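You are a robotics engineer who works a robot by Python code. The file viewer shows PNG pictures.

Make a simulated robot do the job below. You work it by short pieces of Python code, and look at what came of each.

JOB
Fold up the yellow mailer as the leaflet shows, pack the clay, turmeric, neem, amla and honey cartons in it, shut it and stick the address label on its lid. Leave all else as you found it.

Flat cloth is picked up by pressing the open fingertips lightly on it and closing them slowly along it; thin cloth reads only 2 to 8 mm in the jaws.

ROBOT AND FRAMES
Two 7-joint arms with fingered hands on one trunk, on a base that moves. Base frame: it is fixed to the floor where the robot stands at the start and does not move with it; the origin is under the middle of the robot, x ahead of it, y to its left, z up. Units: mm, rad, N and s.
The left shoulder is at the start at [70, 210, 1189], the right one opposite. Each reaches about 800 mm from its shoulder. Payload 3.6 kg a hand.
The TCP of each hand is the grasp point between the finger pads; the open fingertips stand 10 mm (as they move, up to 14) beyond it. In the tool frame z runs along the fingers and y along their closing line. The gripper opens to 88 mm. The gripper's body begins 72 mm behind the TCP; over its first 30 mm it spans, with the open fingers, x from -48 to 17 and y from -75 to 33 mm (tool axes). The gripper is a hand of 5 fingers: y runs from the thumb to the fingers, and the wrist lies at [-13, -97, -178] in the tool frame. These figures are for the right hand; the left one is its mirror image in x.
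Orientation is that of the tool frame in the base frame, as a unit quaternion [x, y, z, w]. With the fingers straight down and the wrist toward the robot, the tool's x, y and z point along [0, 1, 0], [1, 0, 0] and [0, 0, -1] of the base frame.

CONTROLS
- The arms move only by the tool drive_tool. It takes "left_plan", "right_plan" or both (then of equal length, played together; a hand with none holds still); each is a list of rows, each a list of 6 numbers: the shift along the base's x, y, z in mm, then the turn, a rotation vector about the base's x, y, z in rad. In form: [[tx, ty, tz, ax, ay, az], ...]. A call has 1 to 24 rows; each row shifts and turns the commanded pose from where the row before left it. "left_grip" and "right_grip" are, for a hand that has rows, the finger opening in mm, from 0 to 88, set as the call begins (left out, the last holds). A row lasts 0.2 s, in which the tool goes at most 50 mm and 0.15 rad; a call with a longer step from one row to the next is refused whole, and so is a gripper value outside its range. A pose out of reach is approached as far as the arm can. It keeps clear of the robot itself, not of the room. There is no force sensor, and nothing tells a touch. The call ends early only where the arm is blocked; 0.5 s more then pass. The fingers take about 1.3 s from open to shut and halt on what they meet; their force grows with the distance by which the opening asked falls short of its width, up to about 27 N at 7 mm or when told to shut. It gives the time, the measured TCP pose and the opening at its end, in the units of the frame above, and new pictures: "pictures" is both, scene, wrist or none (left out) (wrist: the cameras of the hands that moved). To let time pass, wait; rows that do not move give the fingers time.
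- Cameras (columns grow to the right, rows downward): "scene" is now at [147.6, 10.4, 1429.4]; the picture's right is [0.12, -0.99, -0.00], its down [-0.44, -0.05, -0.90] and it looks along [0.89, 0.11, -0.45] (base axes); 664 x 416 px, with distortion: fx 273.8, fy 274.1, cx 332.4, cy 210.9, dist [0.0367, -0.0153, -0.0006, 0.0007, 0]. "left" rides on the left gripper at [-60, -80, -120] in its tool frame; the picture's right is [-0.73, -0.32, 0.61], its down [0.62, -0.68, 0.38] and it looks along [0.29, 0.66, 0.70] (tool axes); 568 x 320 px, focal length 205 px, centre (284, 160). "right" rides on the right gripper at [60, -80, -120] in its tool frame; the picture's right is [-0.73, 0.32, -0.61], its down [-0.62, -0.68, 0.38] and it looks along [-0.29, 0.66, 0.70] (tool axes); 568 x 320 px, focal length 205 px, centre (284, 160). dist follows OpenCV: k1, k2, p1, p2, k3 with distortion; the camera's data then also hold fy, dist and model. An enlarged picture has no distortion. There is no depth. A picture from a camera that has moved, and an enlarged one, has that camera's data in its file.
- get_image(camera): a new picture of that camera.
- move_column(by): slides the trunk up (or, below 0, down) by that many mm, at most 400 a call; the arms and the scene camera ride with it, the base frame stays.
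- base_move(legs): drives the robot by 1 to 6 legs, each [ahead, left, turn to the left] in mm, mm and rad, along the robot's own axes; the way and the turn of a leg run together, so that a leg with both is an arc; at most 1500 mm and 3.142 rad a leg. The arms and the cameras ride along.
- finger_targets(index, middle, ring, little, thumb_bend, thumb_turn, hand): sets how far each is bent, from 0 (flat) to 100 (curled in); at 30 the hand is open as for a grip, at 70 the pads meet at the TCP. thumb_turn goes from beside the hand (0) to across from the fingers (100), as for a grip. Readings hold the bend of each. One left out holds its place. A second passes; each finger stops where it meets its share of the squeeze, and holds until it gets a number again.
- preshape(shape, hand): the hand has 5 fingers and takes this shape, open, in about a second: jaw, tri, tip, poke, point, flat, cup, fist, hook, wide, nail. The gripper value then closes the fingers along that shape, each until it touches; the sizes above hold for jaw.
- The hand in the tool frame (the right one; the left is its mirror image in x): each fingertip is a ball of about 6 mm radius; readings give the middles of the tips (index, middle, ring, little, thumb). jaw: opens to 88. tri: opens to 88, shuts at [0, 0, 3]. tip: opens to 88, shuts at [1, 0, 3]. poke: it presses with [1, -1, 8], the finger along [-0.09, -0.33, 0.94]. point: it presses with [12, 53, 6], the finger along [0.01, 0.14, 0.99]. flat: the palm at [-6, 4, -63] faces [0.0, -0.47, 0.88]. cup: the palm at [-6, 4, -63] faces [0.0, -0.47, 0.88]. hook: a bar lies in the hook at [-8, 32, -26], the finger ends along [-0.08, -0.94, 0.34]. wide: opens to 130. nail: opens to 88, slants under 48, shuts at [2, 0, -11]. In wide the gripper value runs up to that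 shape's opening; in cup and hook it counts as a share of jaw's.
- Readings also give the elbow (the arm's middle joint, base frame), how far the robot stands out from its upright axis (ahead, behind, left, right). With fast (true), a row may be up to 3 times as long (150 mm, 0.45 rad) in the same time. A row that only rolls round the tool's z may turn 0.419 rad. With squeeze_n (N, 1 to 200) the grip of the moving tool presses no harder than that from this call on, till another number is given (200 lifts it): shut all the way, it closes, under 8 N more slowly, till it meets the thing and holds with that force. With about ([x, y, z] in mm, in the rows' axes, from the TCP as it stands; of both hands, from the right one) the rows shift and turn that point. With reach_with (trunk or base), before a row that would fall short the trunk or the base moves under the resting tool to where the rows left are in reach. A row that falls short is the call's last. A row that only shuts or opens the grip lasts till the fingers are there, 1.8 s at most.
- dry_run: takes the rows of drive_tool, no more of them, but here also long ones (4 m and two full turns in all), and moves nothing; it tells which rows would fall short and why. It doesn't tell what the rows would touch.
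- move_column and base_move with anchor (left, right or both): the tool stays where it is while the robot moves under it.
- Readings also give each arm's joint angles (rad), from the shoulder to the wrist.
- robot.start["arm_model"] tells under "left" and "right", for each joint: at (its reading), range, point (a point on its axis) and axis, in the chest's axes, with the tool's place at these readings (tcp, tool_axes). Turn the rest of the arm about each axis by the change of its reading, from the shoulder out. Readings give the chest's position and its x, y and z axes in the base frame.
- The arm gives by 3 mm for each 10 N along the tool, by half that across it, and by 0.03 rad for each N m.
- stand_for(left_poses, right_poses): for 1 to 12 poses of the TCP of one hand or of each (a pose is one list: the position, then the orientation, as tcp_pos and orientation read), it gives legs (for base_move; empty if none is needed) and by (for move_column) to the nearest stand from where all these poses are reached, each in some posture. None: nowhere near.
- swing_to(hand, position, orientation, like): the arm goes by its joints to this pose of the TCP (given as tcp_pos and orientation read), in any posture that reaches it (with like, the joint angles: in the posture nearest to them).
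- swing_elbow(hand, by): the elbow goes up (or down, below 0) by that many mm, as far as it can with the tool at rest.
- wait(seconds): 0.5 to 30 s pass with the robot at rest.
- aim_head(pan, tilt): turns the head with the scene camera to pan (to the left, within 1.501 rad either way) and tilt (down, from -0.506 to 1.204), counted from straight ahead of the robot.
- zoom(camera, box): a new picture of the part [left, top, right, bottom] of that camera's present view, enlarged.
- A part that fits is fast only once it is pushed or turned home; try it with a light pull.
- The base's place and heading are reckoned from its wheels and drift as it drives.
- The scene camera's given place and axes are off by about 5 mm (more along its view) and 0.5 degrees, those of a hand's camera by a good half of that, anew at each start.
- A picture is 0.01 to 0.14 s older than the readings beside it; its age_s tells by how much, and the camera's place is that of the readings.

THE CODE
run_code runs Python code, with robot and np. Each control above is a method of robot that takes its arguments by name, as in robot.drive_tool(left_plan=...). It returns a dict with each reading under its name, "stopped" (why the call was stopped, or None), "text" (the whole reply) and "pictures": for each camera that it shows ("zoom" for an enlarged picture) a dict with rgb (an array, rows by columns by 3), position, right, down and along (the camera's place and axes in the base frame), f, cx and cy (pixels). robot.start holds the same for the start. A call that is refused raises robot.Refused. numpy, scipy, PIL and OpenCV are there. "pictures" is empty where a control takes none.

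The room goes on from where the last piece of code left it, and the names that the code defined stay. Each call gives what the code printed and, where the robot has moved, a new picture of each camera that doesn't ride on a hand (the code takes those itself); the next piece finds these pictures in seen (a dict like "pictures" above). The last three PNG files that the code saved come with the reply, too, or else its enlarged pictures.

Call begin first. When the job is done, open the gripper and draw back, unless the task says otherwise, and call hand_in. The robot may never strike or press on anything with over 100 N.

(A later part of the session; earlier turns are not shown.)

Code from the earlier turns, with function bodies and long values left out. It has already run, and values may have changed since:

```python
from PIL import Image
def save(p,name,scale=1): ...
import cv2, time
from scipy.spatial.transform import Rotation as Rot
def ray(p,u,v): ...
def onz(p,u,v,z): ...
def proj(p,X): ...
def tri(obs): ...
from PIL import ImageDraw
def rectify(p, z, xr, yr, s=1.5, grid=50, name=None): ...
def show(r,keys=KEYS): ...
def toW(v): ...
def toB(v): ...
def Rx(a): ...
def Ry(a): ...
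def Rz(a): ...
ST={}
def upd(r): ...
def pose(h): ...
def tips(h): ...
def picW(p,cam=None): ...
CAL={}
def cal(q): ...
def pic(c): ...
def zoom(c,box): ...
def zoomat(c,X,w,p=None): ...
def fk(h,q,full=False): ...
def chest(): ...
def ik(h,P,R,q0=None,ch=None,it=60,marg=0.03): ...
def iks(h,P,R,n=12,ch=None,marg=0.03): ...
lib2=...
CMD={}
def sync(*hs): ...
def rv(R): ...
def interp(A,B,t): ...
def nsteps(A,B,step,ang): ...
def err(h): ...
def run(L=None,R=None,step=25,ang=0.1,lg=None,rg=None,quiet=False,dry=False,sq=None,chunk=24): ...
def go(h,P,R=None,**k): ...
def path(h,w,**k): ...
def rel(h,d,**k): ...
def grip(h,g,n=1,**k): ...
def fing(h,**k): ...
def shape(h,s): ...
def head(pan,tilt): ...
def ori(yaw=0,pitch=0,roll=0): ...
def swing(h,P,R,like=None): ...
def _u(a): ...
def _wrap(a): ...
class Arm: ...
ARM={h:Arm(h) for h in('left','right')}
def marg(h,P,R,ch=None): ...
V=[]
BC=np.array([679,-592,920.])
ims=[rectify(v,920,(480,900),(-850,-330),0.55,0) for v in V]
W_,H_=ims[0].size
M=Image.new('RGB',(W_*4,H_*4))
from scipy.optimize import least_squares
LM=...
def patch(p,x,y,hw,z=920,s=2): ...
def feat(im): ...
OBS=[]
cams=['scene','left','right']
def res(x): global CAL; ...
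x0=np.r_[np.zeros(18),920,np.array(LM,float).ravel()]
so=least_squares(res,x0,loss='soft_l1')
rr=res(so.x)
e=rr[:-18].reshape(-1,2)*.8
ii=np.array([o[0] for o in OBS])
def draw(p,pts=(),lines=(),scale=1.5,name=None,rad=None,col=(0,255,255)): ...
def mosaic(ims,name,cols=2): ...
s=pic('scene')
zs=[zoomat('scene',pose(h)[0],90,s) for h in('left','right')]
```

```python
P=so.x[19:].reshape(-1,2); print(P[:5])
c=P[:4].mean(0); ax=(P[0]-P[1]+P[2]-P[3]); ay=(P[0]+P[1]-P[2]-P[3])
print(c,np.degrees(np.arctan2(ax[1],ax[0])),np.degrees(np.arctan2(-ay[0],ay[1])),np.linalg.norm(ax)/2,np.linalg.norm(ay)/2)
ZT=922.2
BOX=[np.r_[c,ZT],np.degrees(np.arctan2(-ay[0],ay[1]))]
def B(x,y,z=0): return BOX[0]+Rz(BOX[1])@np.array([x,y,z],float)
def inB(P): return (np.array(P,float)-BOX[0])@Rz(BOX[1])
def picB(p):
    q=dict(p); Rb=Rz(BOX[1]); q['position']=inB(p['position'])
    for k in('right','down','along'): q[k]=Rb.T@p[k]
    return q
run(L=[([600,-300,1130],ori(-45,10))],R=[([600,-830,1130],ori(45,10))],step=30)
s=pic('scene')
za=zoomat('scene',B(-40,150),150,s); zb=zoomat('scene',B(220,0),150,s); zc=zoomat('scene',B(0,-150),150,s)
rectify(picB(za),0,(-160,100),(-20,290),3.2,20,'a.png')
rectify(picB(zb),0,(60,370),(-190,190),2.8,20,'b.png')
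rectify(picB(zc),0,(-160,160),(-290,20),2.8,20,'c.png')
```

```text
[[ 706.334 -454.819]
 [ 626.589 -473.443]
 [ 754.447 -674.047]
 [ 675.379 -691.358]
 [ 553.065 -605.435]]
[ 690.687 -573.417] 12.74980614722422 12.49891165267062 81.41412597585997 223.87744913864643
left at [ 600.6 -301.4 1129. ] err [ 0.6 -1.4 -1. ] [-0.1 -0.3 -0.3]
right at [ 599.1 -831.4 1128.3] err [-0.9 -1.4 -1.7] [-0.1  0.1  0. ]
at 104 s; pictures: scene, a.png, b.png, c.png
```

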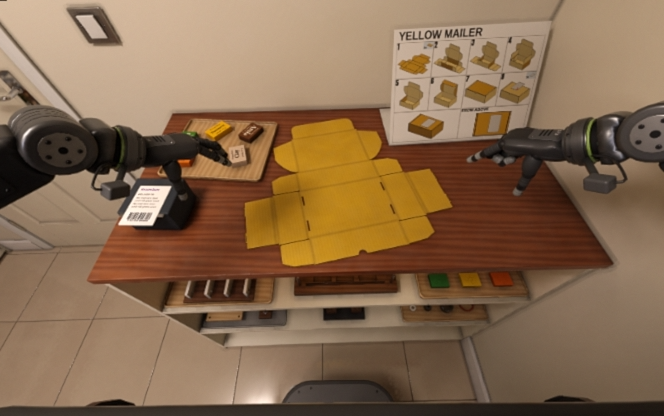

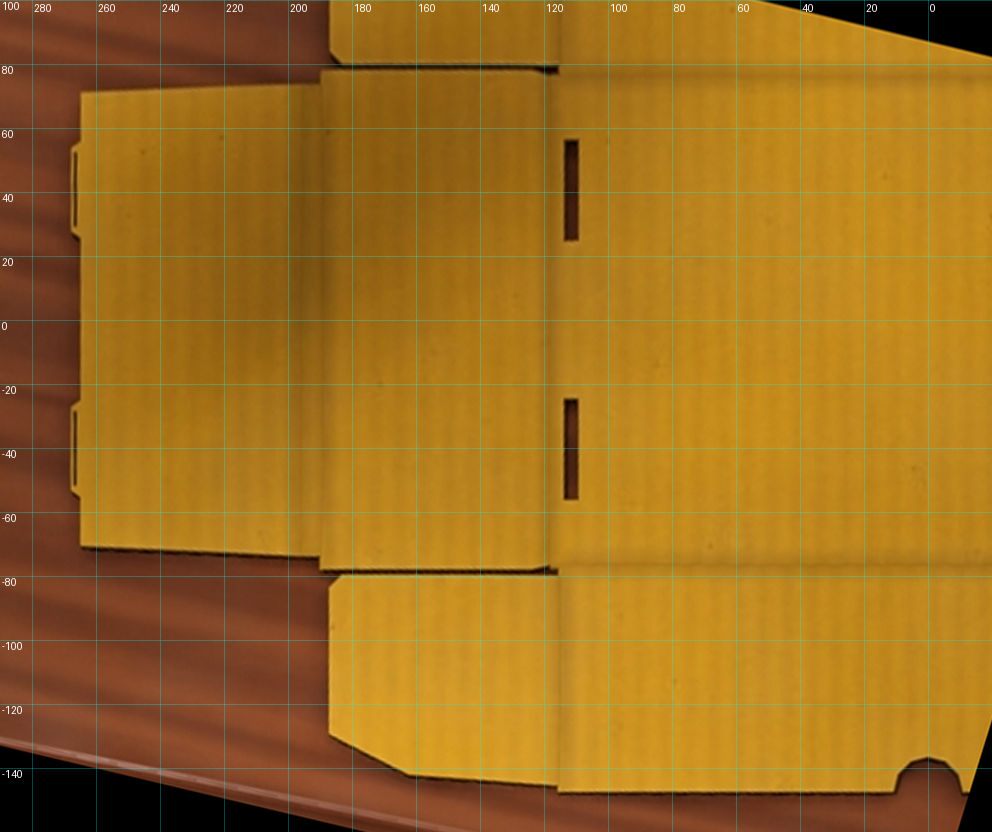

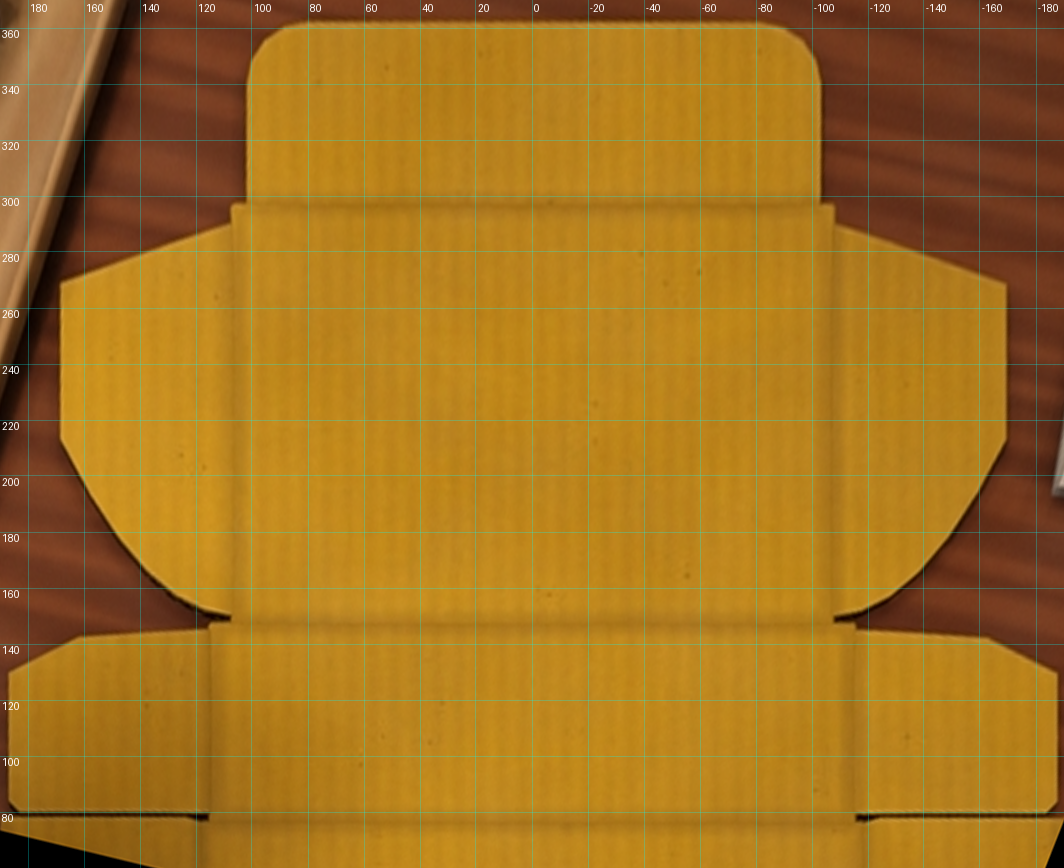

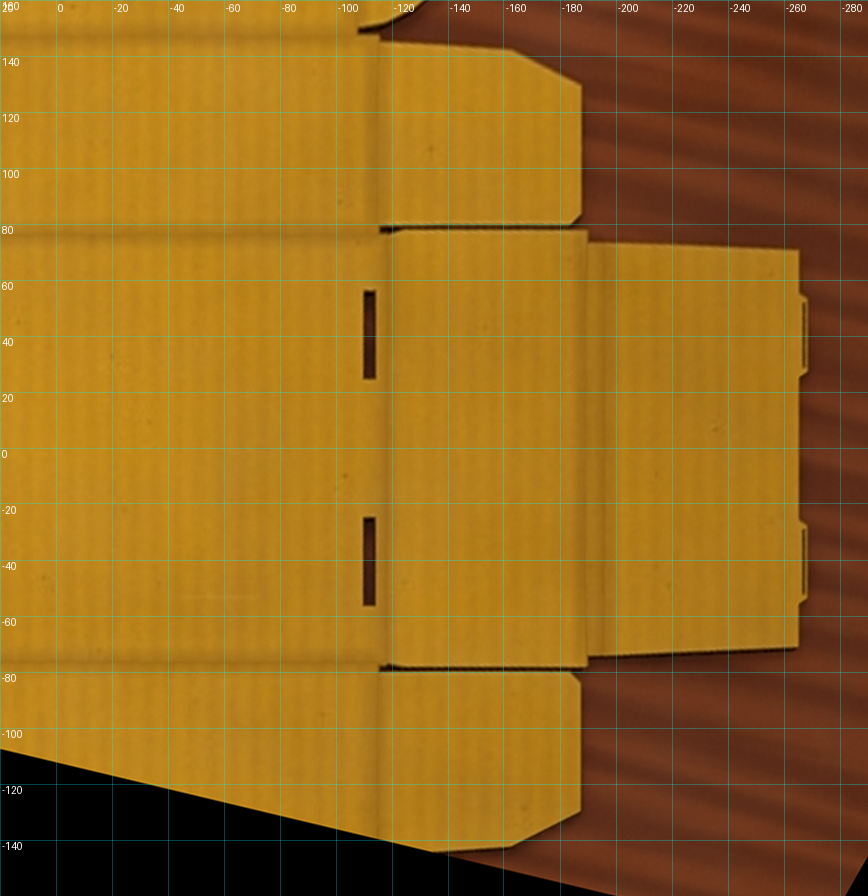

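```python
s=pic('scene'); print(s['position'])
for roll in(-40,40): print(roll,ori(80,0,roll)[:,0],marg('right',[600,-600,1200],ori(80,0,roll)))
R_=ori(80,0,40) if ori(80,0,40)[2,0]>0 else ori(80,0,-40)
go('right',[600,-620,1200],R_,step=30)
def toolview(h,w=130,s=5,c=(0,0,-25),plane=0):
    p,R=pose(h); sc=pic('scene'); z=zoomat('scene',p+R@np.array(c),w,sc)
    q=dict(z); M=R@np.array([[0,0,-1],[0,1,0],[1,0,0]]).T   # new x=-tool z, new y= tool y, new z= tool x
    q['position']=M.T@(z['position']-p)
    for k in('right','down','along'): q[k]=M.T@z[k]
    return rectify(q,plane,(-20,70),(-65,70),s,10)
ims=[]
for g in(60,40,20,0):
    grip('right',g,quiet=True); print(g,ST['right_grip_width'],ST['right_fingertips'],ST['right_bend']); ims.append(toolview('right',s=4.5))
mosaic(ims,'a.png')
```

```text
[ 253.234 -541.266 1504.614]
-40 [-0.754  0.133 -0.643] 0.21127657673300115
40 [-0.754  0.133  0.643] 0.12032874255514114
right at [ 601.7 -621.6 1198.4] err [ 1.7 -1.6 -1.6] [-0.2  0.   0.1]
60 60.7 [[-0.3, 33.4, -3.5], [-7.5, -3.3, -39.8], [-20.4, -5.2, -47.0], [-31.5, -7.2, -52.1], [0.8, -33.5, -4.7]] [48.0, 93.0, 95.0, 96.0, 38.0, 100.0]
40 36.8 [[1.4, 21.2, -10.9], [-8.5, -3.5, -40.7], [-20.4, -5.2, -47.0], [-29.4, -6.6, -52.2], [2.0, -23.2, -12.3]] [66.0, 94.0, 95.0, 96.0, 40.0, 100.0]
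20 19.9 [[2.0, 16.0, -11.0], [-6.8, -2.4, -39.3], [-21.8, -6.5, -45.2], [-30.4, -7.1, -51.6], [1.8, -15.9, -12.1]] [71.0, 93.0, 95.0, 96.0, 50.0, 100.0]
0 0.0 [[3.5, 1.8, -10.9], [-6.8, -2.9, -41.0], [-21.0, -6.0, -48.1], [-30.8, -7.2, -52.6], [2.1, -5.8, -11.5]] [76.0, 94.0, 96.0, 97.0, 54.0, 100.0]
at 116 s; pictures: scene, a.png
```

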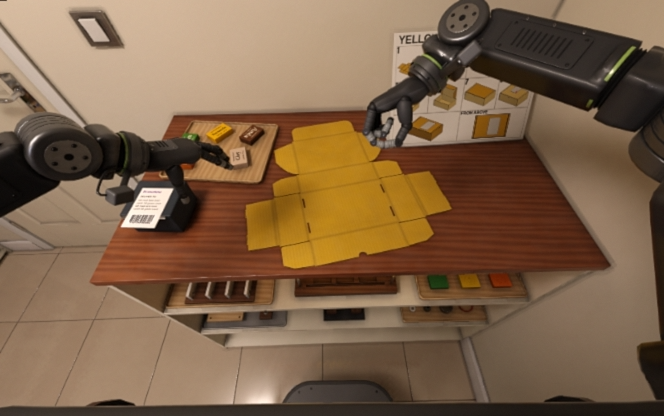

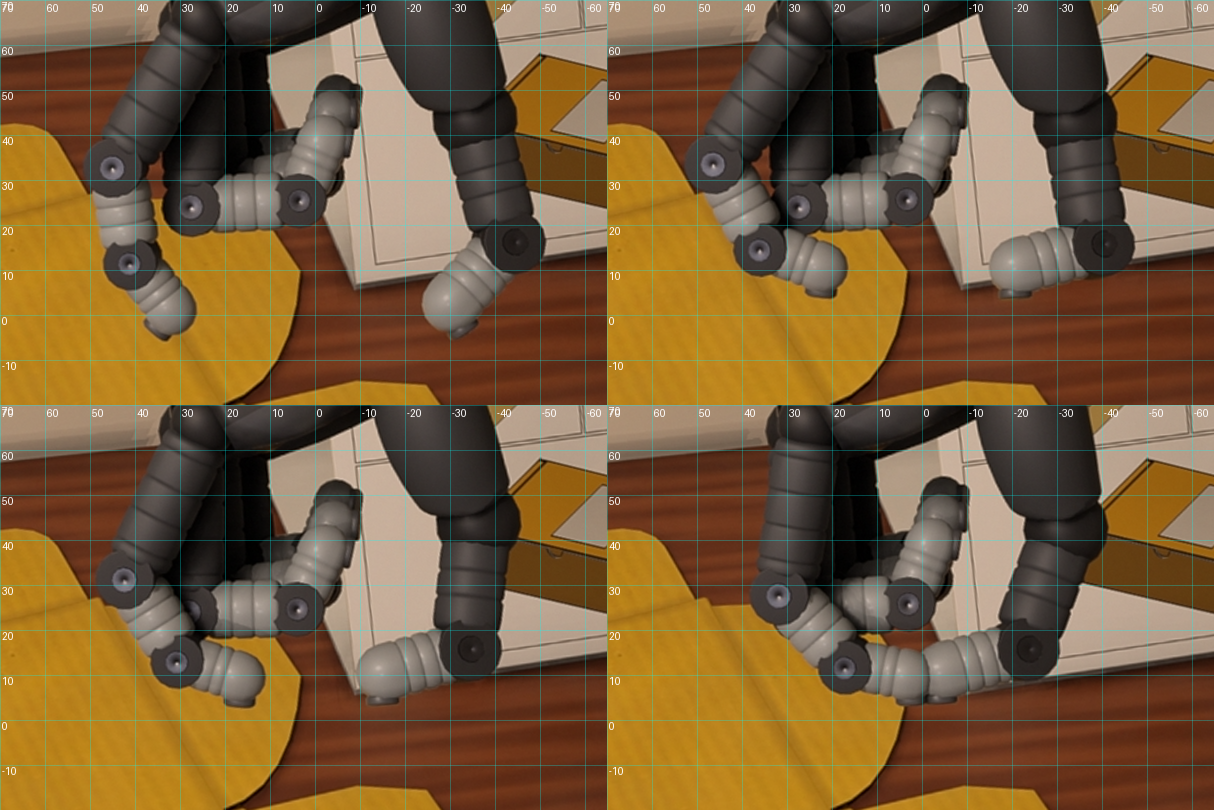

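```python
go('right',[600,-830,1100],ori(45,10),step=30,rg=60)
RL=ori(-50,0)
go('left',B(0,20,60),RL,step=30); go('left',B(0,20,18),step=15)
def low(h,ids=(0,1,2,3,4)): return (tips(h)[list(ids),2]-6-ZT).round(1)
for k in range(12):
    rel('left',[0,0,-1],quiet=True); print(round(CMD['left'][0][2]-ZT,1),err('left')[0].round(1),err('left')[1].round(2),low('left'),ST['left_fingertips'][1],ST['left_fingertips'][4])
```

```text
right at [ 600.4 -832.7 1098.6] err [ 0.4 -2.7 -1.4] [0.1 0.1 0. ]
left at [ 687.3 -554.9  981.7] err [ 1.  -1.  -0.5] [-0.2  0.1 -0.2]
left at [ 688.8 -555.7  939.6] err [ 2.5 -1.8 -0.6] [-0.2  0.1 -0.2]
17.0 [ 0.6 -1.4 -0.9] [-0.25  0.07 -0.24] [ 8.4  7.2 10.1 26.   8.5] [8.3, 50.0, 3.0] [0.2, -49.9, 1.5]
16.0 [ 1.9 -1.4 -1.1] [-0.25  0.07 -0.24] [ 7.2  6.   8.9 24.8  7.3] [8.3, 50.0, 3.0] [0.2, -49.9, 1.5]
15.0 [ 1.5 -1.2 -0.6] [-0.25  0.07 -0.24] [ 6.7  5.5  8.4 24.3  6.8] [8.3, 50.0, 3.0] [0.2, -49.9, 1.5]
14.0 [ 2.1 -1.3 -0.2] [-0.25  0.07 -0.24] [ 6.1  4.9  7.8 23.7  6.2] [8.3, 50.0, 3.0] [0.2, -49.9, 1.5]
13.0 [ 1.  -1.2 -0.5] [-0.25  0.07 -0.24] [ 4.8  3.6  6.5 22.4  4.9] [8.3, 50.0, 3.0] [0.2, -49.9, 1.5]
12.0 [ 0.7 -0.4 -1.2] [-0.25  0.07 -0.24] [ 3.1  1.9  4.8 20.7  3.2] [8.3, 50.0, 3.0] [0.2, -49.9, 1.5]
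11.0 [ 0.8 -1.3 -2. ] [-0.25  0.07 -0.24] [ 1.3  0.1  3.  18.9  1.4] [8.3, 50.0, 3.0] [0.2, -49.9, 1.5]
10.0 [ 0.8 -1.2 -1.1] [-0.36  0.05 -0.24] [ 1.3  0.1  3.  18.8  1.2] [8.3, 50.0, 3.0] [0.2, -49.9, 1.5]
9.0 [ 0.9 -1.2 -0.4] [-0.45 -0.09 -0.08] [ 1.2 -0.1  2.9 18.7  0.8] [8.3, 50.0, 3.0] [0.2, -49.9, 1.5]
8.0 [ 0.8 -0.9  1. ] [-0.41 -0.31 -0.08] [ 1.6  0.4  3.4 19.3  1.1] [8.3, 50.0, 3.0] [0.2, -49.9, 1.5]
7.0 [ 0.8 -1.1  1.6] [-0.72 -0.49 -0.08] [ 1.6  0.3  3.3 19.2  0.3] [8.3, 50.0, 3.0] [0.2, -49.9, 1.5]
6.0 [ 0.9 -1.   2.9] [-0.93 -0.64 -0.08] [ 2.1  1.1  3.8 19.7  0.4] [9.5, 49.6, 2.8] [0.2, -49.9, 1.5]
at 128 s; pictures: scene
```

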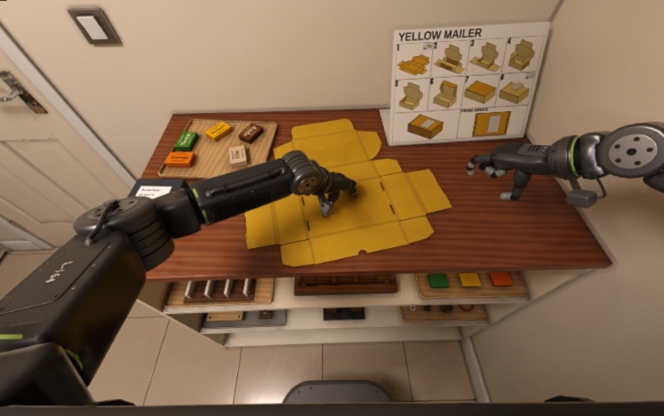

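```python
def tcp_for(h,tipW,R,tip): return np.array(tipW,float)-R@np.array(tip,float)
def tipT(h,i): return np.array(ST[h+'_fingertips'][i])
def touch(h,maxd=14,thr=1.2,d=(0,0,-1),stepmm=1.0,verbose=False):
    d=np.array(d,float); e0=[]; 
    robot.wait(seconds=0.5); upd(robot.get_image(camera=h)); t0=tips(h).copy(); base=err(h)[0]@d; r0=err(h)[1]
    for k in range(int(maxd/stepmm)):
        rel(h,d*stepmm,quiet=True); lag=(k+1)*stepmm-(tips(h)-t0)@d
        if verbose: print(k+1,lag.round(1),(err(h)[1]-r0).round(2))
        if lag.max()>thr+0.8: return (k+1)*stepmm,lag
    return None,lag
Rr=ori(90+BOX[1],20); print(marg('right',tcp_for('right',B(0,-280,8),Rr,tipT('right',4)),Rr),ST['right_fingertips'])
go('right',tcp_for('right',B(0,-283,60),Rr,tipT('right',4)),Rr,step=30)
go('right',tcp_for('right',B(0,-283,13),Rr,tipT('right',4)),step=15)
print(touch('right',verbose=True)); print(inB(tips('right')),ST['right_joint angles'])
save(zoomat('scene',B(0,-270,0),60),'a.png'); save(zoomat('right',B(0,-270,0),120),'b.png')
```

```text
-1 [[-0.1, 35.2, -4.3], [-6.9, -2.8, -39.1], [-20.5, -5.2, -47.3], [-31.0, -6.6, -51.8], [0.1, -37.3, -4.3]]
right at [ 708.5 -821.3 1015.5] err [-35.7  -7.2  24.6] [ -2.3   0.7 -14.5]
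right at [ 709.3 -820.2  980.5] err [-34.9  -6.1  36.6] [ -2.7   0.3 -14.5]
1 [0.6 0.6 0.6 0.6 0.6] [0. 0. 0.]
2 [0.5 0.5 0.5 0.5 0.5] [0. 0. 0.]
3 [0.4 0.4 0.4 0.4 0.4] [0. 0. 0.]
4 [0.3 0.3 0.3 0.3 0.3] [0. 0. 0.]
5 [0.9 0.9 0.9 0.9 0.9] [0. 0. 0.]
6 [2.3 2.3 2.3 2.3 2.3] [0. 0. 0.]
(6.0, array([2.3, 2.3, 2.3, 2.3, 2.3]))
[[ -28.099 -210.574   69.218]
 [ -33.032 -257.499   91.013]
 [ -20.994 -265.517   97.996]
 [ -11.469 -270.755  101.776]
 [ -45.848 -277.449   47.561]] [1.279, 0.597, -1.834, 0.489, 2.801, -1.414, -1.955]
at 136 s; pictures: scene, a.png, b.png
```

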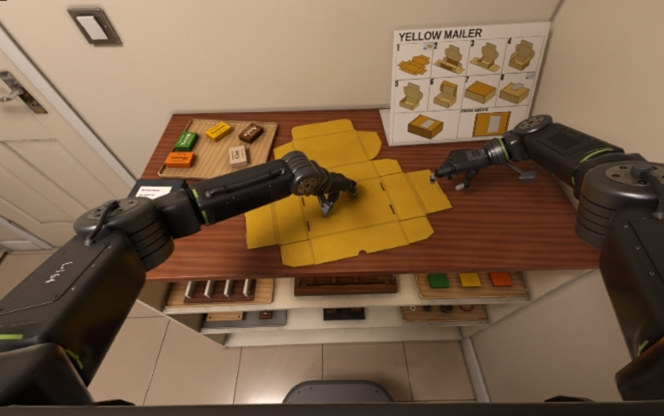

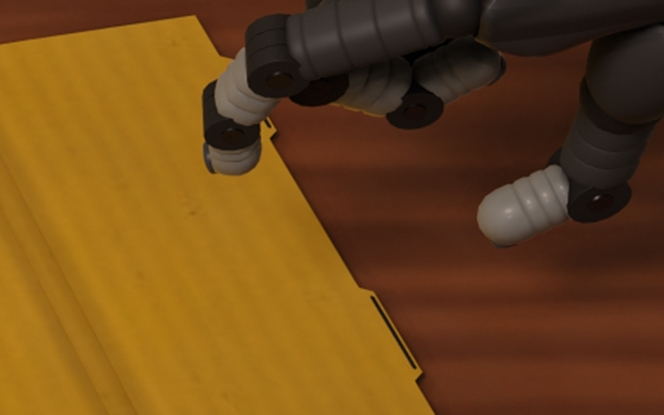

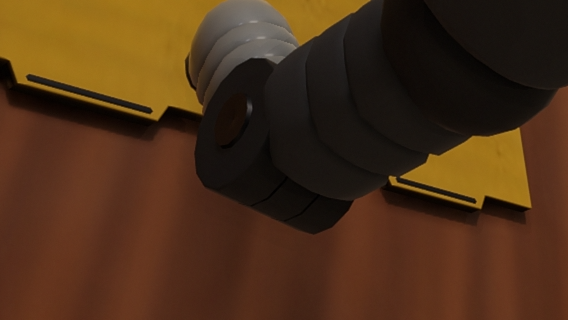

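```python
sync('right')
r=rel('right',[-10,0,20]); print(r['text']); print([k for k in r])
r=robot.dry_run(right_plan=[[300,0,0,0,0,0]]); print(r['text']); print(r.keys())
```

```text
right at [ 696.9 -819.9  994.6] err [-0.5 -2.5 -2.2] [-0.2  0.2  0. ]
t: 136.9
left_tcp_pos: [827.0, -309.7, 930.8]
left_orientation: [0.873, 0.487, 0.005, 0.009]
left_grip_width: 81.9
left_shape: jaw
left_bend: [30.0, 30.0, 30.0, 30.0, 36.0, 97.0]
left_fingertips: [[-4.8, 49.1, 1.8], [8.2, 49.2, 3.4], [23.0, 50.3, 0.0], [35.9, 48.1, -15.9], [-1.1, -51.0, 1.0]]
left_joint angles: [1.061, 0.374, -1.452, 1.356, 1.014, -0.742, 0.171]
left_elbow: [507.8, -89.1, 1171.3]
right_tcp_pos: [920.0, -558.1, 994.6]
right_orientation: [-0.14, 0.979, 0.147, -0.027]
right_grip_width: 60.0
right_shape: nail
right_bend: [46.0, 93.0, 95.0, 97.0, 38.0, 100.0]
right_fingertips: [[-0.1, 35.2, -4.3], [-6.9, -2.8, -39.1], [-20.5, -5.2, -47.3], [-31.0, -6.6, -51.8], [0.1, -37.3, -4.3]]
right_joint angles: [1.34, 0.723, -1.836, 0.731, 2.765, -1.321, -1.887]
right_elbow: [708.7, -747.7, 1246.7]
right joints allow a turn about the tool's z of: [1.222, 0.0]
trunk travel left (down, up): [-846.0, 94.0]
robot x, y, heading: [292.9, -478.4, 0.322]
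stands out: [631.0, 267.0, 364.0, 480.0]
chest position: [290.6, -473.6, 1311.0]
chest axes: [[0.9486, 0.3164, -0.0018], [-0.3164, 0.9486, 0.0005], [0.0018, 0.0001, 1.0]]
head pan, tilt: [0.0, 0.949]
['stopped', 'text', 't', 'left_tcp_pos', 'left_orientation', 'left_grip_width', 'left_shape', 'left_bend', 'left_fingertips', 'left_joint angles', 'left_elbow', 'right_tcp_pos', 'right_orientation', 'right_grip_width', 'right_shape', 'right_bend', 'right_fingertips', 'right_joint angles', 'right_elbow', "right joints allow a turn about the tool's z of", 'trunk travel left (down, up)', 'robot x, y, heading', 'stands out', 'chest position', 'chest axes', 'head pan, tilt', 'pictures']
right hand would fall short: row 1 (row 1: joint 5, 6 at its end (1 is at the shoulder); short by 287.0 mm and 0.0 rad; no clear posture reaches the last pose from here; it does with the base 450.0 mm ahead and 0.0 to the left; with reach_with the robot looks for a place from which the rows are in reach)
right fingertips at the last pose, as now bent (base frame): [[1211.0, -526.0, 1009.0], [1231.0, -569.0, 1031.0], [1246.0, -570.0, 1038.0], [1257.0, -569.0, 1042.0], [1230.0, -592.0, 988.0]]
dict_keys(['stopped', 'text', 'right hand would fall short', 'right fingertips at the last pose, as now bent (base frame)', 'pictures'])
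at 137 s; pictures: scene
```

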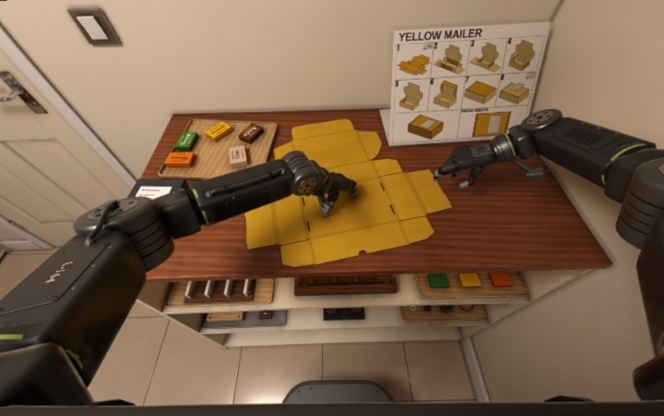

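```python
lib2=lib2.replace("""    N=len(next(iter(seq.values()))); r=None
""","""    N=len(next(iter(seq.values()))); r=None
    if check:
        for h in W:
            for j in sorted(set(list(range(0,N,3))+[N-1])):
                if marg(h,*seq[h][j])<0: raise RuntimeError('unreachable %s row %d/%d %s'%(h,j,N,seq[h][j][0]))
""").replace("chunk=24):","chunk=24,check=True):").replace("""        extra=[l for l in r['text'].split('\\n') if l.split(':')[0] not in r]
        if r['stopped'] or any('short' in l or 'reach' in l for l in extra):""","""        extra=[l for l in r['text'].split('\\n') if 'short' in l or 'block' in l]
        if r['stopped'] or extra:""").replace("CMD={}\n","CMD=globals().get('CMD',{})\n")
open('lib2.py','w').write(lib2); exec(lib2)
go('right',[600,-830,1060],ori(45,10),step=30)
s=pic('scene')
z=zoomat('scene',[500,-600,920],330,s)
rectify(z,920.7,(440,600),(-950,-250),1.7,20,'a.png')
rectify(s,920.7,(440,1120),(-1200,50),0.95,50,'b.png')
```

```text
right at [ 601.  -830.4 1058.9] err [ 1.  -0.4 -1.1] [0.  0.2 0.1]
at 140 s; pictures: scene, a.png, b.png
```

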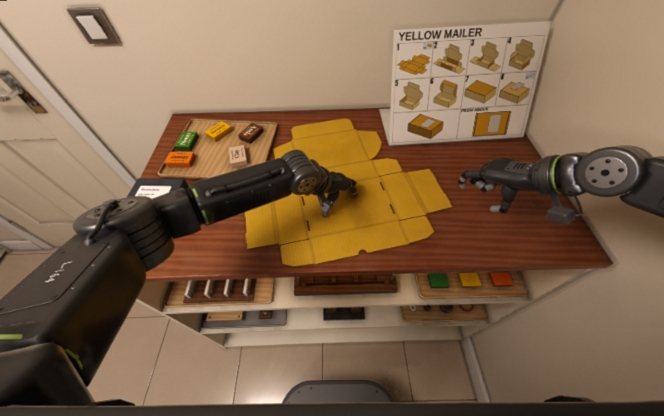

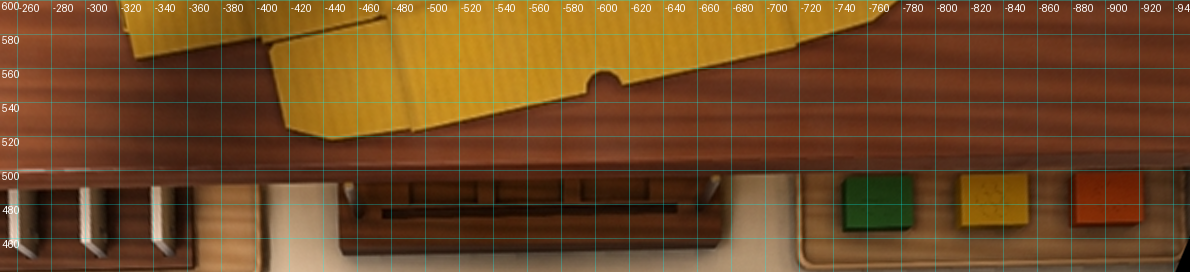

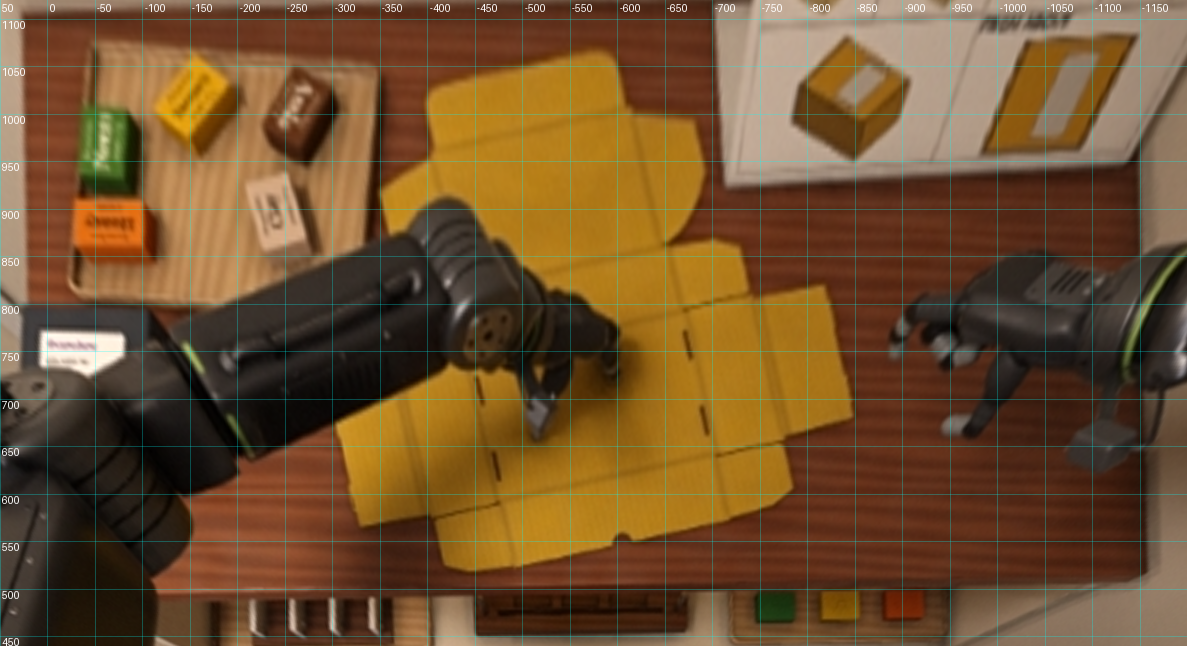

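```python
def moved(h,c0,a0,c1,a1):
    P,R=CMD[h]; Rd=Rz(a1-a0); c0=np.r_[c0[:2],0];c1=np.r_[c1[:2],0]
    return (c1+Rd@(P-c0),Rd@R)
c0,a0=BOX[0].copy(),BOX[1]
w=[moved('left',c0,a0,np.array([650,-568.]),9),moved('left',c0,a0,np.array([589,-560.]),0.8)]
path('left',w,step=8,ang=0.02)
BOX=[np.array([589,-560,ZT]),0.8]
s=pic('scene'); z=zoomat('scene',B(40,0),290,s)
rectify(picB(z),0,(-170,380),(-290,290),1.6,20,'a.png')
```

```text
left at [ 593.1 -541.6  930.5] err [ 4.4 -1.6  2.3] [-1.  -0.7  0.1]
at 146 s; pictures: scene, a.png
```

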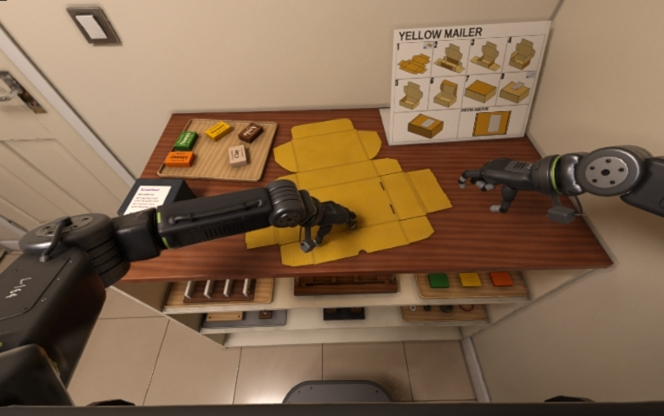

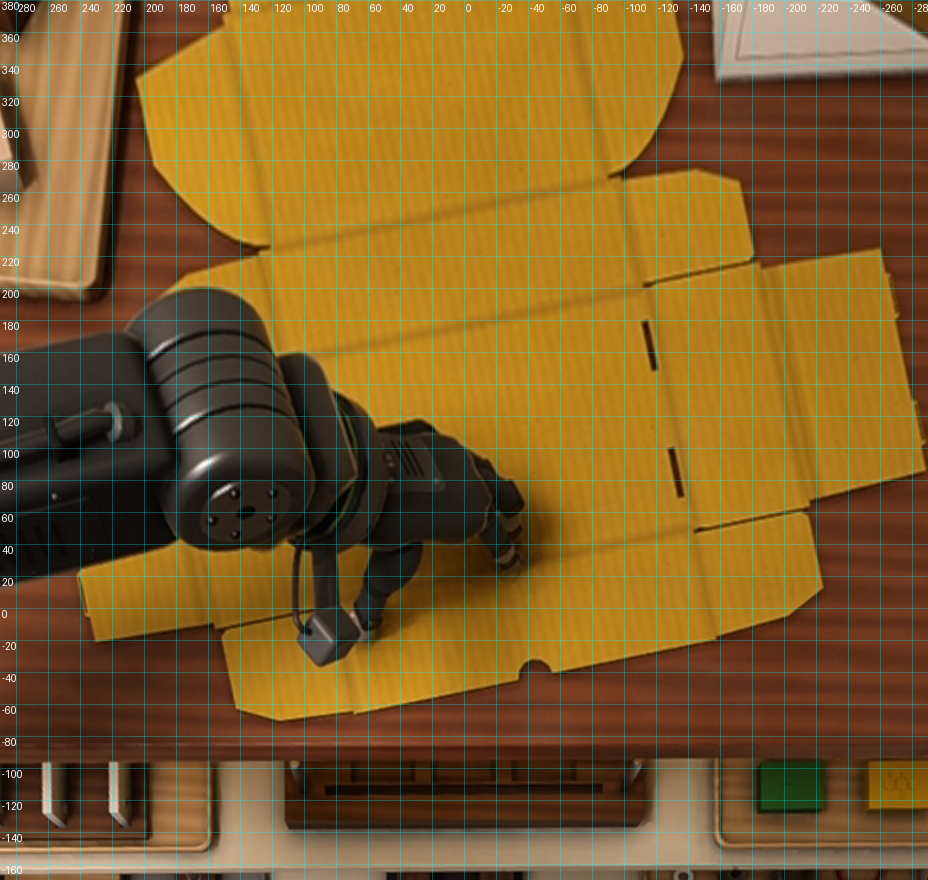

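```python
BOX=[np.r_[c,ZT],12.5]
rel('left',[0,0,50],step=20)
r=shape('left','flat'); robot.wait(seconds=0.5); upd(robot.get_image(camera='left')); print(ST['left_fingertips'],ST['left_bend'])
RL=ori(-35,-12)
T=np.array(ST['left_fingertips'])@RL.T; print(T)
go('left',tcp_for('left',B(40,0,40),RL,tipT('left',1)),RL,step=25)
go('left',tcp_for('left',B(40,0,12),RL,tipT('left',1)),RL,step=15)
print(touch('left',verbose=True,thr=2)); print(low('left'),err('left'))
save(zoomat('scene',B(40,0,0),100),'a.png')
```

```text
left at [ 590.  -540.7  977.8] err [ 1.3 -0.7 -0.4] [-0.2  0.2 -0. ]
[[-9.1, 78.2, -16.6], [9.1, 86.8, -14.5], [26.5, 80.1, -16.8], [45.0, 60.5, -25.8], [-40.0, 44.3, -37.7]] [2.0, 3.0, 3.0, 6.0, 34.0, 19.0]
[[ 60.265 -53.307  -0.021]
 [ 77.238 -42.973  -3.864]
 [ 82.241 -25.235  -0.221]
 [ 78.681  -0.158  12.658]
 [ 18.973 -62.116  27.666]]
left at [ 653.2 -522.5  966.2] err [ 0.7 -0.7  0.1] [-0.1 -0.2 -0.2]
left at [ 652.  -520.4  937.1] err [ 1.1  0.2 -0.3] [-0.1 -0.2 -0.2]
1 [1.1 1.1 1.1 1.1 1.1] [0. 0. 0.]
2 [-0.1 -0.1 -0.1 -0.1 -0.1] [0. 0. 0.]
3 [0.7 0.7 0.7 0.7 0.7] [0. 0. 0.]
4 [0.7 0.7 0.7 0.7 0.7] [0. 0. 0.]
5 [-1.7 -1.7 -1.7 -1.7 -1.7] [0. 0. 0.]
6 [-0.9 -0.9 -0.9 -0.9 -0.9] [0. 0. 0.]
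7 [0.9 1.6 0.9 0.9 0.8] [ 0.03 -0.1  -0.1 ]
8 [1.5 2.7 1.5 1.5 1.4] [ 0.02 -0.1  -0.17]
9 [0.4 1.1 0.5 0.5 0.2] [ 0.06 -0.21 -0.18]
10 [2.8 2.3 1.7 1.6 1.2] [-0.18 -0.54 -0.02]
11 [5.2 4.3 1.9 1.9 1.3] [-0.05 -0.6  -0.19]
(11.0, array([5.152, 4.265, 1.916, 1.875, 1.322]))
[ 3.3 -0.7  3.8 16.5 28.1] (array([1.296, 0.086, 0.738]), array([-0.111, -0.783, -0.427]))
at 157 s; pictures: scene, a.png
```

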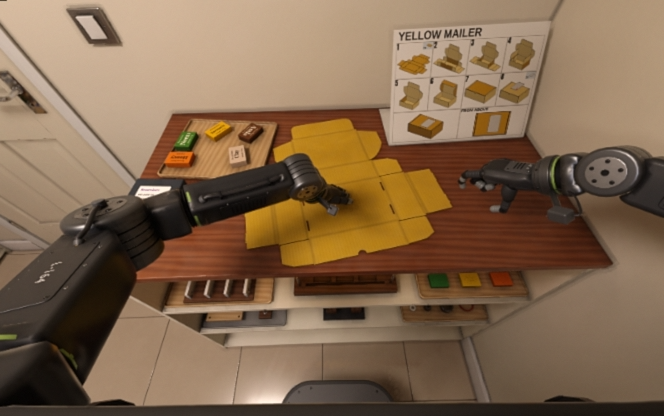

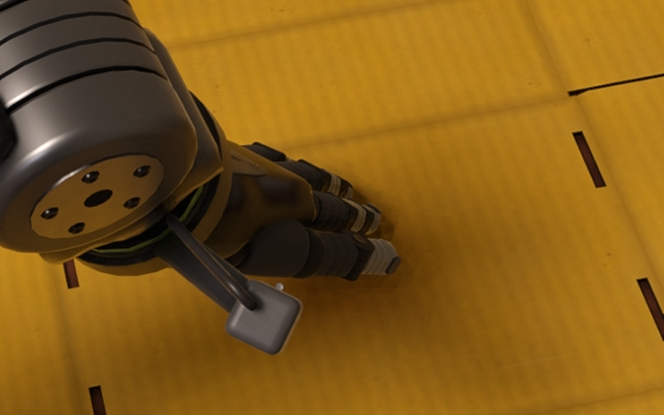

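```python
lib4=r'''
# panels in flat coords; (parent, hinge point, hinge axis (fold up positive), polygon)
def _mir(poly,sx,sy): return [(x*sx,y*sy) for x,y in poly]
PAN={}
PAN['floor']=(None,None,None,[(-76.5,-118.5),(-76.5,118.5),(76.5,118.5),(76.5,-118.5)])
PAN['F']=('floor',(-76.5,0),(0,1),[(-76.5,115.5),(-147.5,115.5),(-147.5,10.5),(-137,0),(-147.5,-10.5),(-147.5,-115.5),(-76.5,-115.5)])
PAN['K']=('floor',(76.5,0),(0,-1),[(76.5,115.5),(147.5,115.5),(147.5,-115.5),(76.5,-115.5)])
PAN['lid']=('K',(147.5,0),(0,-1),[(147.5,107.5),(297,107.5),(297,-107.5),(147.5,-107.5)])
PAN['T']=('lid',(297,0),(0,-1),[(297,102.5),(342,102.5),(356,97),(362,83),(362,-83),(356,-97),(342,-102.5),(297,-102.5)])
_ear=[(80,115.5),(80,183.5),(84,187.5),(130,187.5),(142,163),(145.5,115.5)]
for s,n in((1,'L'),(-1,'R')):
    PAN['F'+n]=('F',(0,115.5*s),(s,0),_mir(_ear,-1,s))
    PAN['K'+n]=('K',(0,115.5*s),(s,0),_mir(_ear,1,s))
    PAN['S'+n]=('floor',(0,118.5*s),(s,0),_mir([(78,118.5),(78,190),(-78,190),(-78,118.5)],1,s))
    PAN['P'+n]=('S'+n,(0,190*s),(s,0),_mir([(74,190),(74,196),(-74,196),(-74,190)],1,s))
    PAN['I'+n]=('P'+n,(0,196*s),(s,0),_mir([(74,196),(71,265),(56,265),(54,268),(28,268),(26,265),(-26,265),(-28,268),(-54,268),(-56,265),(-71,265),(-74,196)],1,s))
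    PAN['D'+n]=('lid',(0,107.5*s),(s,0),_mir([(150.5,107.5),(152,118),(158,129),(167,139),(179,148),(194,158),(213,169),(269,169),(290,107.5)],1,s))
ANG=globals().get('ANG',{k:0. for k in PAN if k!='floor'})
def panT(n,A=None):
    A=ANG if A is None else A
    par,hp,ax,_=PAN[n]
    if par is None: return np.eye(3),np.zeros(3)
    R0,t0=panT(par,A); hp=np.r_[hp,0.]; R=Rot.from_rotvec(np.radians(A[n])*np.r_[ax,0.]).as_matrix()
    return R0@R,R0@(hp-R@hp)+t0
def PB(n,x,y,z=0,**ov):
    R,t=panT(n,{**ANG,**ov}); return R@np.array([x,y,z],float)+t
def PW(n,x,y,z=0,**ov): return B(*PB(n,x,y,z,**ov))
def wire(**ov):
    L=[[PW(n,x,y,**ov) for x,y in v[3]+v[3][:1]] for n,v in PAN.items()]
    for sx in(1,-1):
        for sy in(1,-1): L.append([B(sx*x,sy*y) for x,y in[(25,109.5),(56.5,109.5),(56.5,113.7),(25,113.7),(25,109.5)]])
    return L
def fit(obs,free,box=True,verbose=True):
    """obs: (pic,panel,x,y,u,v)"""
    global BOX
    b0=(BOX[0].copy(),BOX[1])
    def rs(x):
        global BOX
        if box: BOX=[b0[0]+np.r_[x[-3:-1],0],b0[1]+x[-1]]
        ov=dict(zip(free,x)); out=[]
        for p,n,a,b,u,v in obs:
            X=PW(n,a,b,**ov); out+=list((proj(p,X)[0]-[u,v])*((X-p['position'])@p['along'])/p['f'])
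        return np.r_[out,(x-x0)*1e-3]
    x0=np.r_[[ANG[k] for k in free],[0,0,0] if box else []]
    so=least_squares(rs,x0); r=rs(so.x); ANG.update(dict(zip(free,map(float,so.x))))
    if verbose: print('BOX',BOX[0].round(1),round(BOX[1],2),{k:round(ANG[k],1) for k in free},'res mm',np.hypot(*r[:2*len(obs)].reshape(-1,2).T).round(1))
def look(name='a.png',w=250,at=None,ov=True,scale=1.6,cam='scene'):
    z=zoomat(cam,B(20,0,30) if at is None else at,w); draw(z,lines=wire() if ov else [],scale=scale,name=name); return z
'''
open('lib4.py','w').write(lib4); exec(lib4)
rel('left',[0,0,-3]); rel('left',[-30,0,0],step=6); print(low('left'))
z=look()
```

```text
left at [ 652.1 -520.7  926. ] err [ 1.2 -0.1  2.6] [-0.6 -1.2 -0.3]
left at [ 622.9 -521.1  926.7] err [ 2.  -0.4  3.3] [-0.5 -1.3 -0.1]
[ 3.9 -1.6  4.4 16.9 28.4]
at 160 s; pictures: scene, a.png
```

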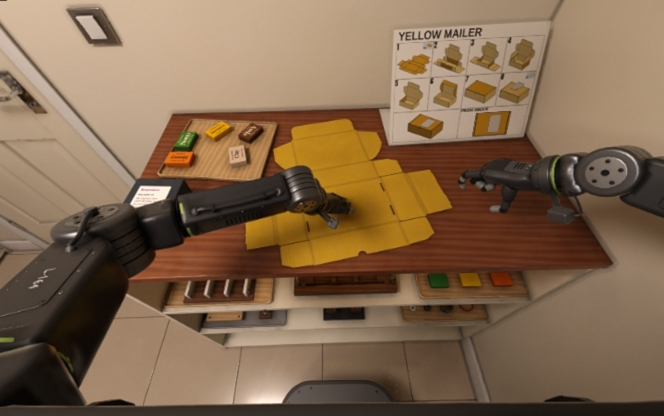

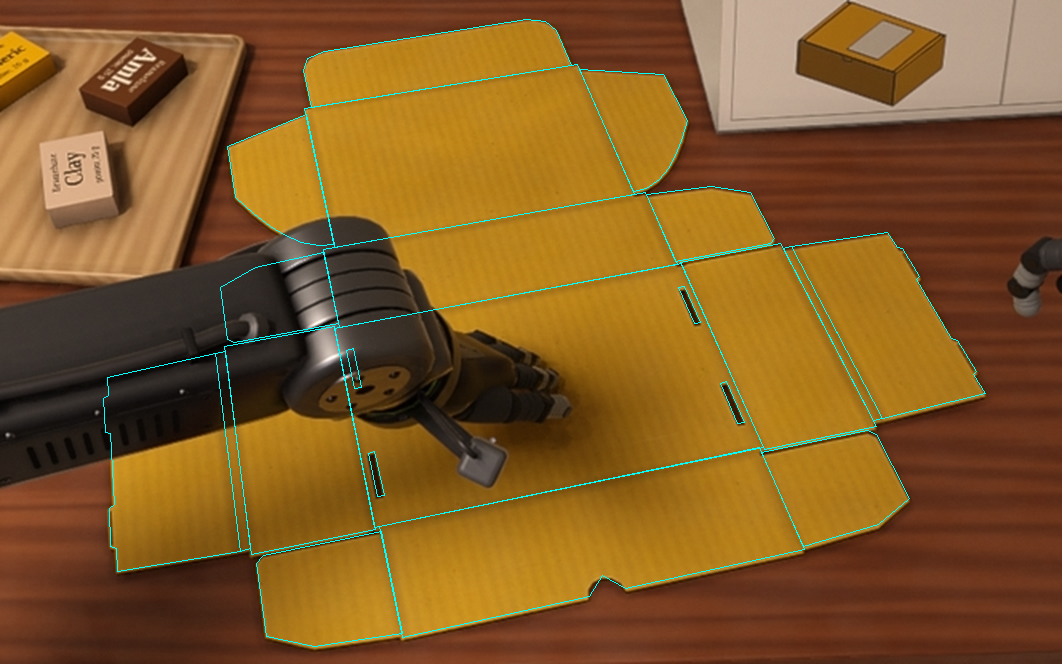

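```python
lib5=r'''
def hand_spheres(h,ft=None):
    """tool-frame spheres (x,y,z,r) with labels"""
    sx=1 if h=='right' else -1
    ft=np.array(ST[h+'_fingertips'] if ft is None else ft,float)*[sx,1,1]; S=[];Lb=[]
    def cap(a,b,r0,r1,l):
        a=np.array(a,float);b=np.array(b,float);n=max(2,int(np.linalg.norm(b-a)/(0.7*min(r0,r1)))+1)
        for t in np.linspace(0,1,n): S.append(np.r_[a+(b-a)*t,r0+(r1-r0)*t]);Lb.append(l)
    MC=[(9,22,-70),(-9,24,-71),(-24,21,-73),(-38,17,-76)]; LN=[(44,22,15),(47,24,15),(44,23,15),(36,18,14)]
    for i in range(4):
        m=np.array(MC[i],float); d=ft[i]-m; l1,l2,l3=LN[i]; D=np.hypot(d[1],d[2])
        ts=np.linspace(0,1.7,60); ends=l1+l2*np.exp(1j*ts)+l3*np.exp(1j*ts*1.75); k=np.argmin(abs(abs(ends)-D))
        rot=np.exp(1j*(np.angle(d[1]+1j*d[2])-np.angle(ends[k]))); p1=l1*rot; p2=(l1+l2*np.exp(1j*ts[k]))*rot
        P1=m+[d[0]*.55,p1.real,p1.imag];P2=m+[d[0]*.8,p2.real,p2.imag]
        cap(m,P1,9,7,'f%d'%i);cap(P1,P2,7,6.5,'f%d'%i);cap(P2,ft[i],6.5,6,'t%d'%i)
        cap(m,(m[0]*.7-3,-38,-105),12,20,'palm')
    tb=np.array([5,-25,-85.]); d=ft[4]-tb; mid=tb+d*0.5+[0,-4,0]; ip=tb+d*.8+[0,-6,0]
    cap(tb,mid,17,11,'thumbbase');cap(mid,ip,8,7,'thumb');cap(ip,ft[4],7,6.5,'t4')
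    cap((-13,-50,-116),(-13,-97,-178),36,44,'wrist'); cap((64,-86,-128),(65,-87,-129),20,20,'cam'); cap((60,-90,-135),(20,-90,-155),10,10,'cam')
    S=np.array(S); S[:,0]*=sx; return S,np.array(Lb)
def hand_W(h,ps=None,ft=None,elbow=None):
    P,R=ps or pose(h); S,Lb=hand_spheres(h,ft); X=np.c_[S[:,:3]@R.T+P,S[:,3]]
    if elbow is not None:
        w=P+R@ARM[h].wt; t=np.linspace(0,1,10)[:,None]; X=np.r_[X,np.c_[w+(np.array(elbow)-w)*t,np.full(10,45)]]; Lb=np.r_[Lb,['forearm']*10]
    return X,Lb
def hh(pl=None,pr=None,fl=None,fr=None):
    A,la=hand_W('left',pl,fl);Bq,lb=hand_W('right',pr,fr)
    D=np.linalg.norm(A[:,None,:3]-Bq[None,:,:3],axis=2)-A[:,None,3]-Bq[None,:,3]; i,j=np.unravel_index(D.argmin(),D.shape)
    return round(float(D[i,j]),1),str(la[i]),str(lb[j])
def pdist(Xb,n,A):
    R,t=panT(n,A); L=(Xb-t)@R; poly=np.array(PAN[n][3],float); a=poly;b=np.roll(poly,-1,0)
    p=L[:,None,:2]; e=b-a; tt=np.clip(((p-a)*e).sum(2)/(e*e).sum(1),0,1); d=np.linalg.norm(p-(a+tt[...,None]*e),axis=2).min(1)
    with np.errstate(divide='ignore',invalid='ignore'):
        ins=(((a[:,1]>p[...,1])!=(b[:,1]>p[...,1]))&(p[...,0]<(b[:,0]-a[:,0])*(p[...,1]-a[:,1])/(b[:,1]-a[:,1])+a[:,0])).sum(1)%2==1
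    return np.hypot(np.where(ins,0,d),L[:,2])
def clear(h,ps=None,ft=None,thr=8,**ov):
    X,Lb=hand_W(h,ps,ft); Xb=inB(X[:,:3]); A={**ANG,**ov}; out={}
    for n in PAN:
        d=pdist(Xb,n,A)-X[:,3]; i=d.argmin()
        if d[i]<thr: out[n]=(round(float(d[i]),1),str(Lb[i]))
    d=Xb[:,2]+1.5-X[:,3]+np.where(X[:,0]+X[:,3]<500,1000,0); i=d.argmin()
    if d[i]<thr: out['table']=(round(float(d[i]),1),str(Lb[i]))
    return out
def drawhand(im,p,h,scale,ps=None,ft=None,col=(255,0,255)):
    X,_=hand_W(h,ps,ft); d=ImageDraw.Draw(im)
    for x in X:
        dep=(x[:3]-p['position'])@p['along']
        if dep<30: continue
        u,v=(proj(p,x[:3])[0]+0.5)*scale; r=x[3]*p['f']/dep*scale; d.ellipse([u-r,v-r,u+r,v+r],outline=col)
    return im
'''
open('lib5.py','w').write(lib5); exec(lib5)
ims=[]
for h in('left','right'):
    p,R=pose(h); z=zoomat('scene',p+R@[0,-30,-70],190); ims.append(drawhand(draw(z,scale=1),z,h,1))
mosaic(ims,'a.png')
Rr=ori(BOX[1]+15,20); Pt=tcp_for('right',B(-160,-50,6),Rr,tipT('right',4))
print(marg('right',Pt,Rr),hh(pr=(Pt,Rr)),clear('right',(Pt,Rr)),inB(tips('left')))
```

```text
0.421434990668752 (42.6, 't4', 'f0') {'F': (7.4, 't4'), 'table': (1.0, 't4')} [[ -5.386  -2.735   9.865]
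 [ 13.221   4.376   4.43 ]
 [ 22.043  22.392  10.391]
 [ 25.755  47.721  22.903]
 [-43.162   2.517  34.36 ]]
at 160 s; pictures: a.png
```

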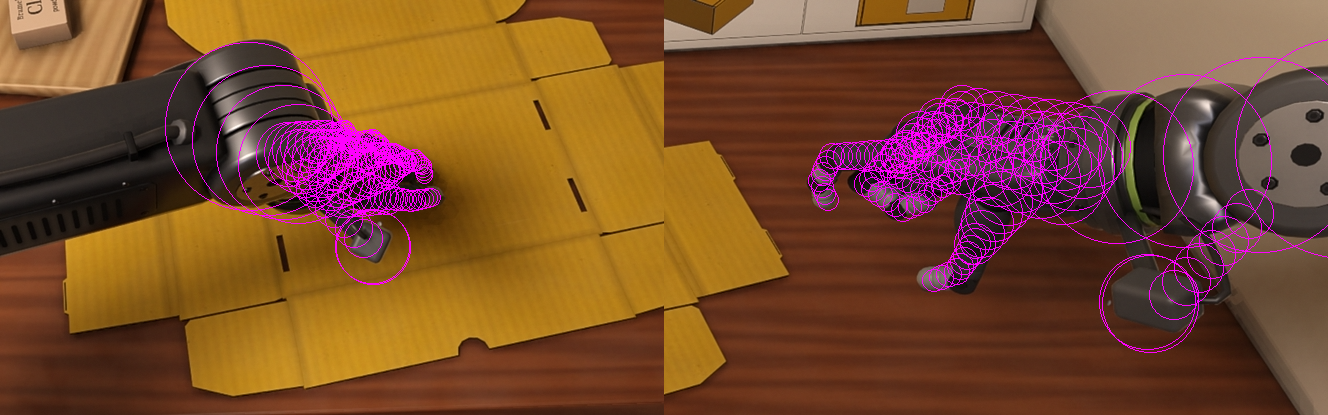

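```python
Rr=ori(BOX[1]+5,15)
go('right',tcp_for('right',B(-163,-60,60),Rr,tipT('right',4)),Rr,step=30)
go('right',tcp_for('right',B(-163,-60,12),Rr,tipT('right',4)),step=15)
for k in range(9):
    rel('right',[0,0,-1],quiet=True); print(inB(CMD['right'][0]+CMD['right'][1]@tipT('right',4)).round(1),inB(tips('right')[4]).round(1),err('right')[1].round(2),tipT('right',4))
save(zoomat('scene',B(-150,-60,10),70),'a.png'); save(zoomat('right',B(-150,-60,5),130),'b.png')
```

```text
right at [ 580.2 -656.2  985.6] err [ 0.2  0.  -2.1] [ 0.4  0.2 -0.3]
right at [ 579.9 -657.1  937.5] err [-0.1 -0.9 -2.2] [ 0.2  0.2 -0.2]
[-163.  -60.   11.] [-162.3  -59.4    9.7] [ 0.2   0.22 -0.23] [  0.1 -37.3  -4.3]
[-163.  -60.   10.] [-161.1  -59.4    8.5] [ 0.2   0.22 -0.23] [  0.1 -37.3  -4.3]
[-163.  -60.    9.] [-161.3  -59.3    8.5] [ 0.2   0.22 -0.23] [  0.1 -37.3  -4.3]
[-163.  -60.    8.] [-162.8  -61.     6.6] [ 0.34  0.22 -0.06] [  0.1 -37.3  -4.3]
[-163.  -60.    7.] [-163.   -60.9    6.5] [ 0.34  0.22 -0.06] [  0.1 -37.3  -4.3]
[-163.  -60.    6.] [-162.3  -58.8    5.8] [ 0.37  0.38 -0.2 ] [  0.1 -37.3  -4.3]
[-161.5  -60.     5.4] [-161.   -61.1    5.3] [ 0.29  0.46 -0.21] [  0.  -35.8  -4.3]
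[-161.5  -60.     4.4] [-160.9  -61.5    5.4] [ 0.34  0.38 -0.05] [  0.  -35.8  -4.3]
[-161.5  -60.     3.4] [-161.   -61.3    5.4] [ 0.21  0.38 -0.22] [  0.  -35.8  -4.3]
at 167 s; pictures: scene, a.png, b.png
```

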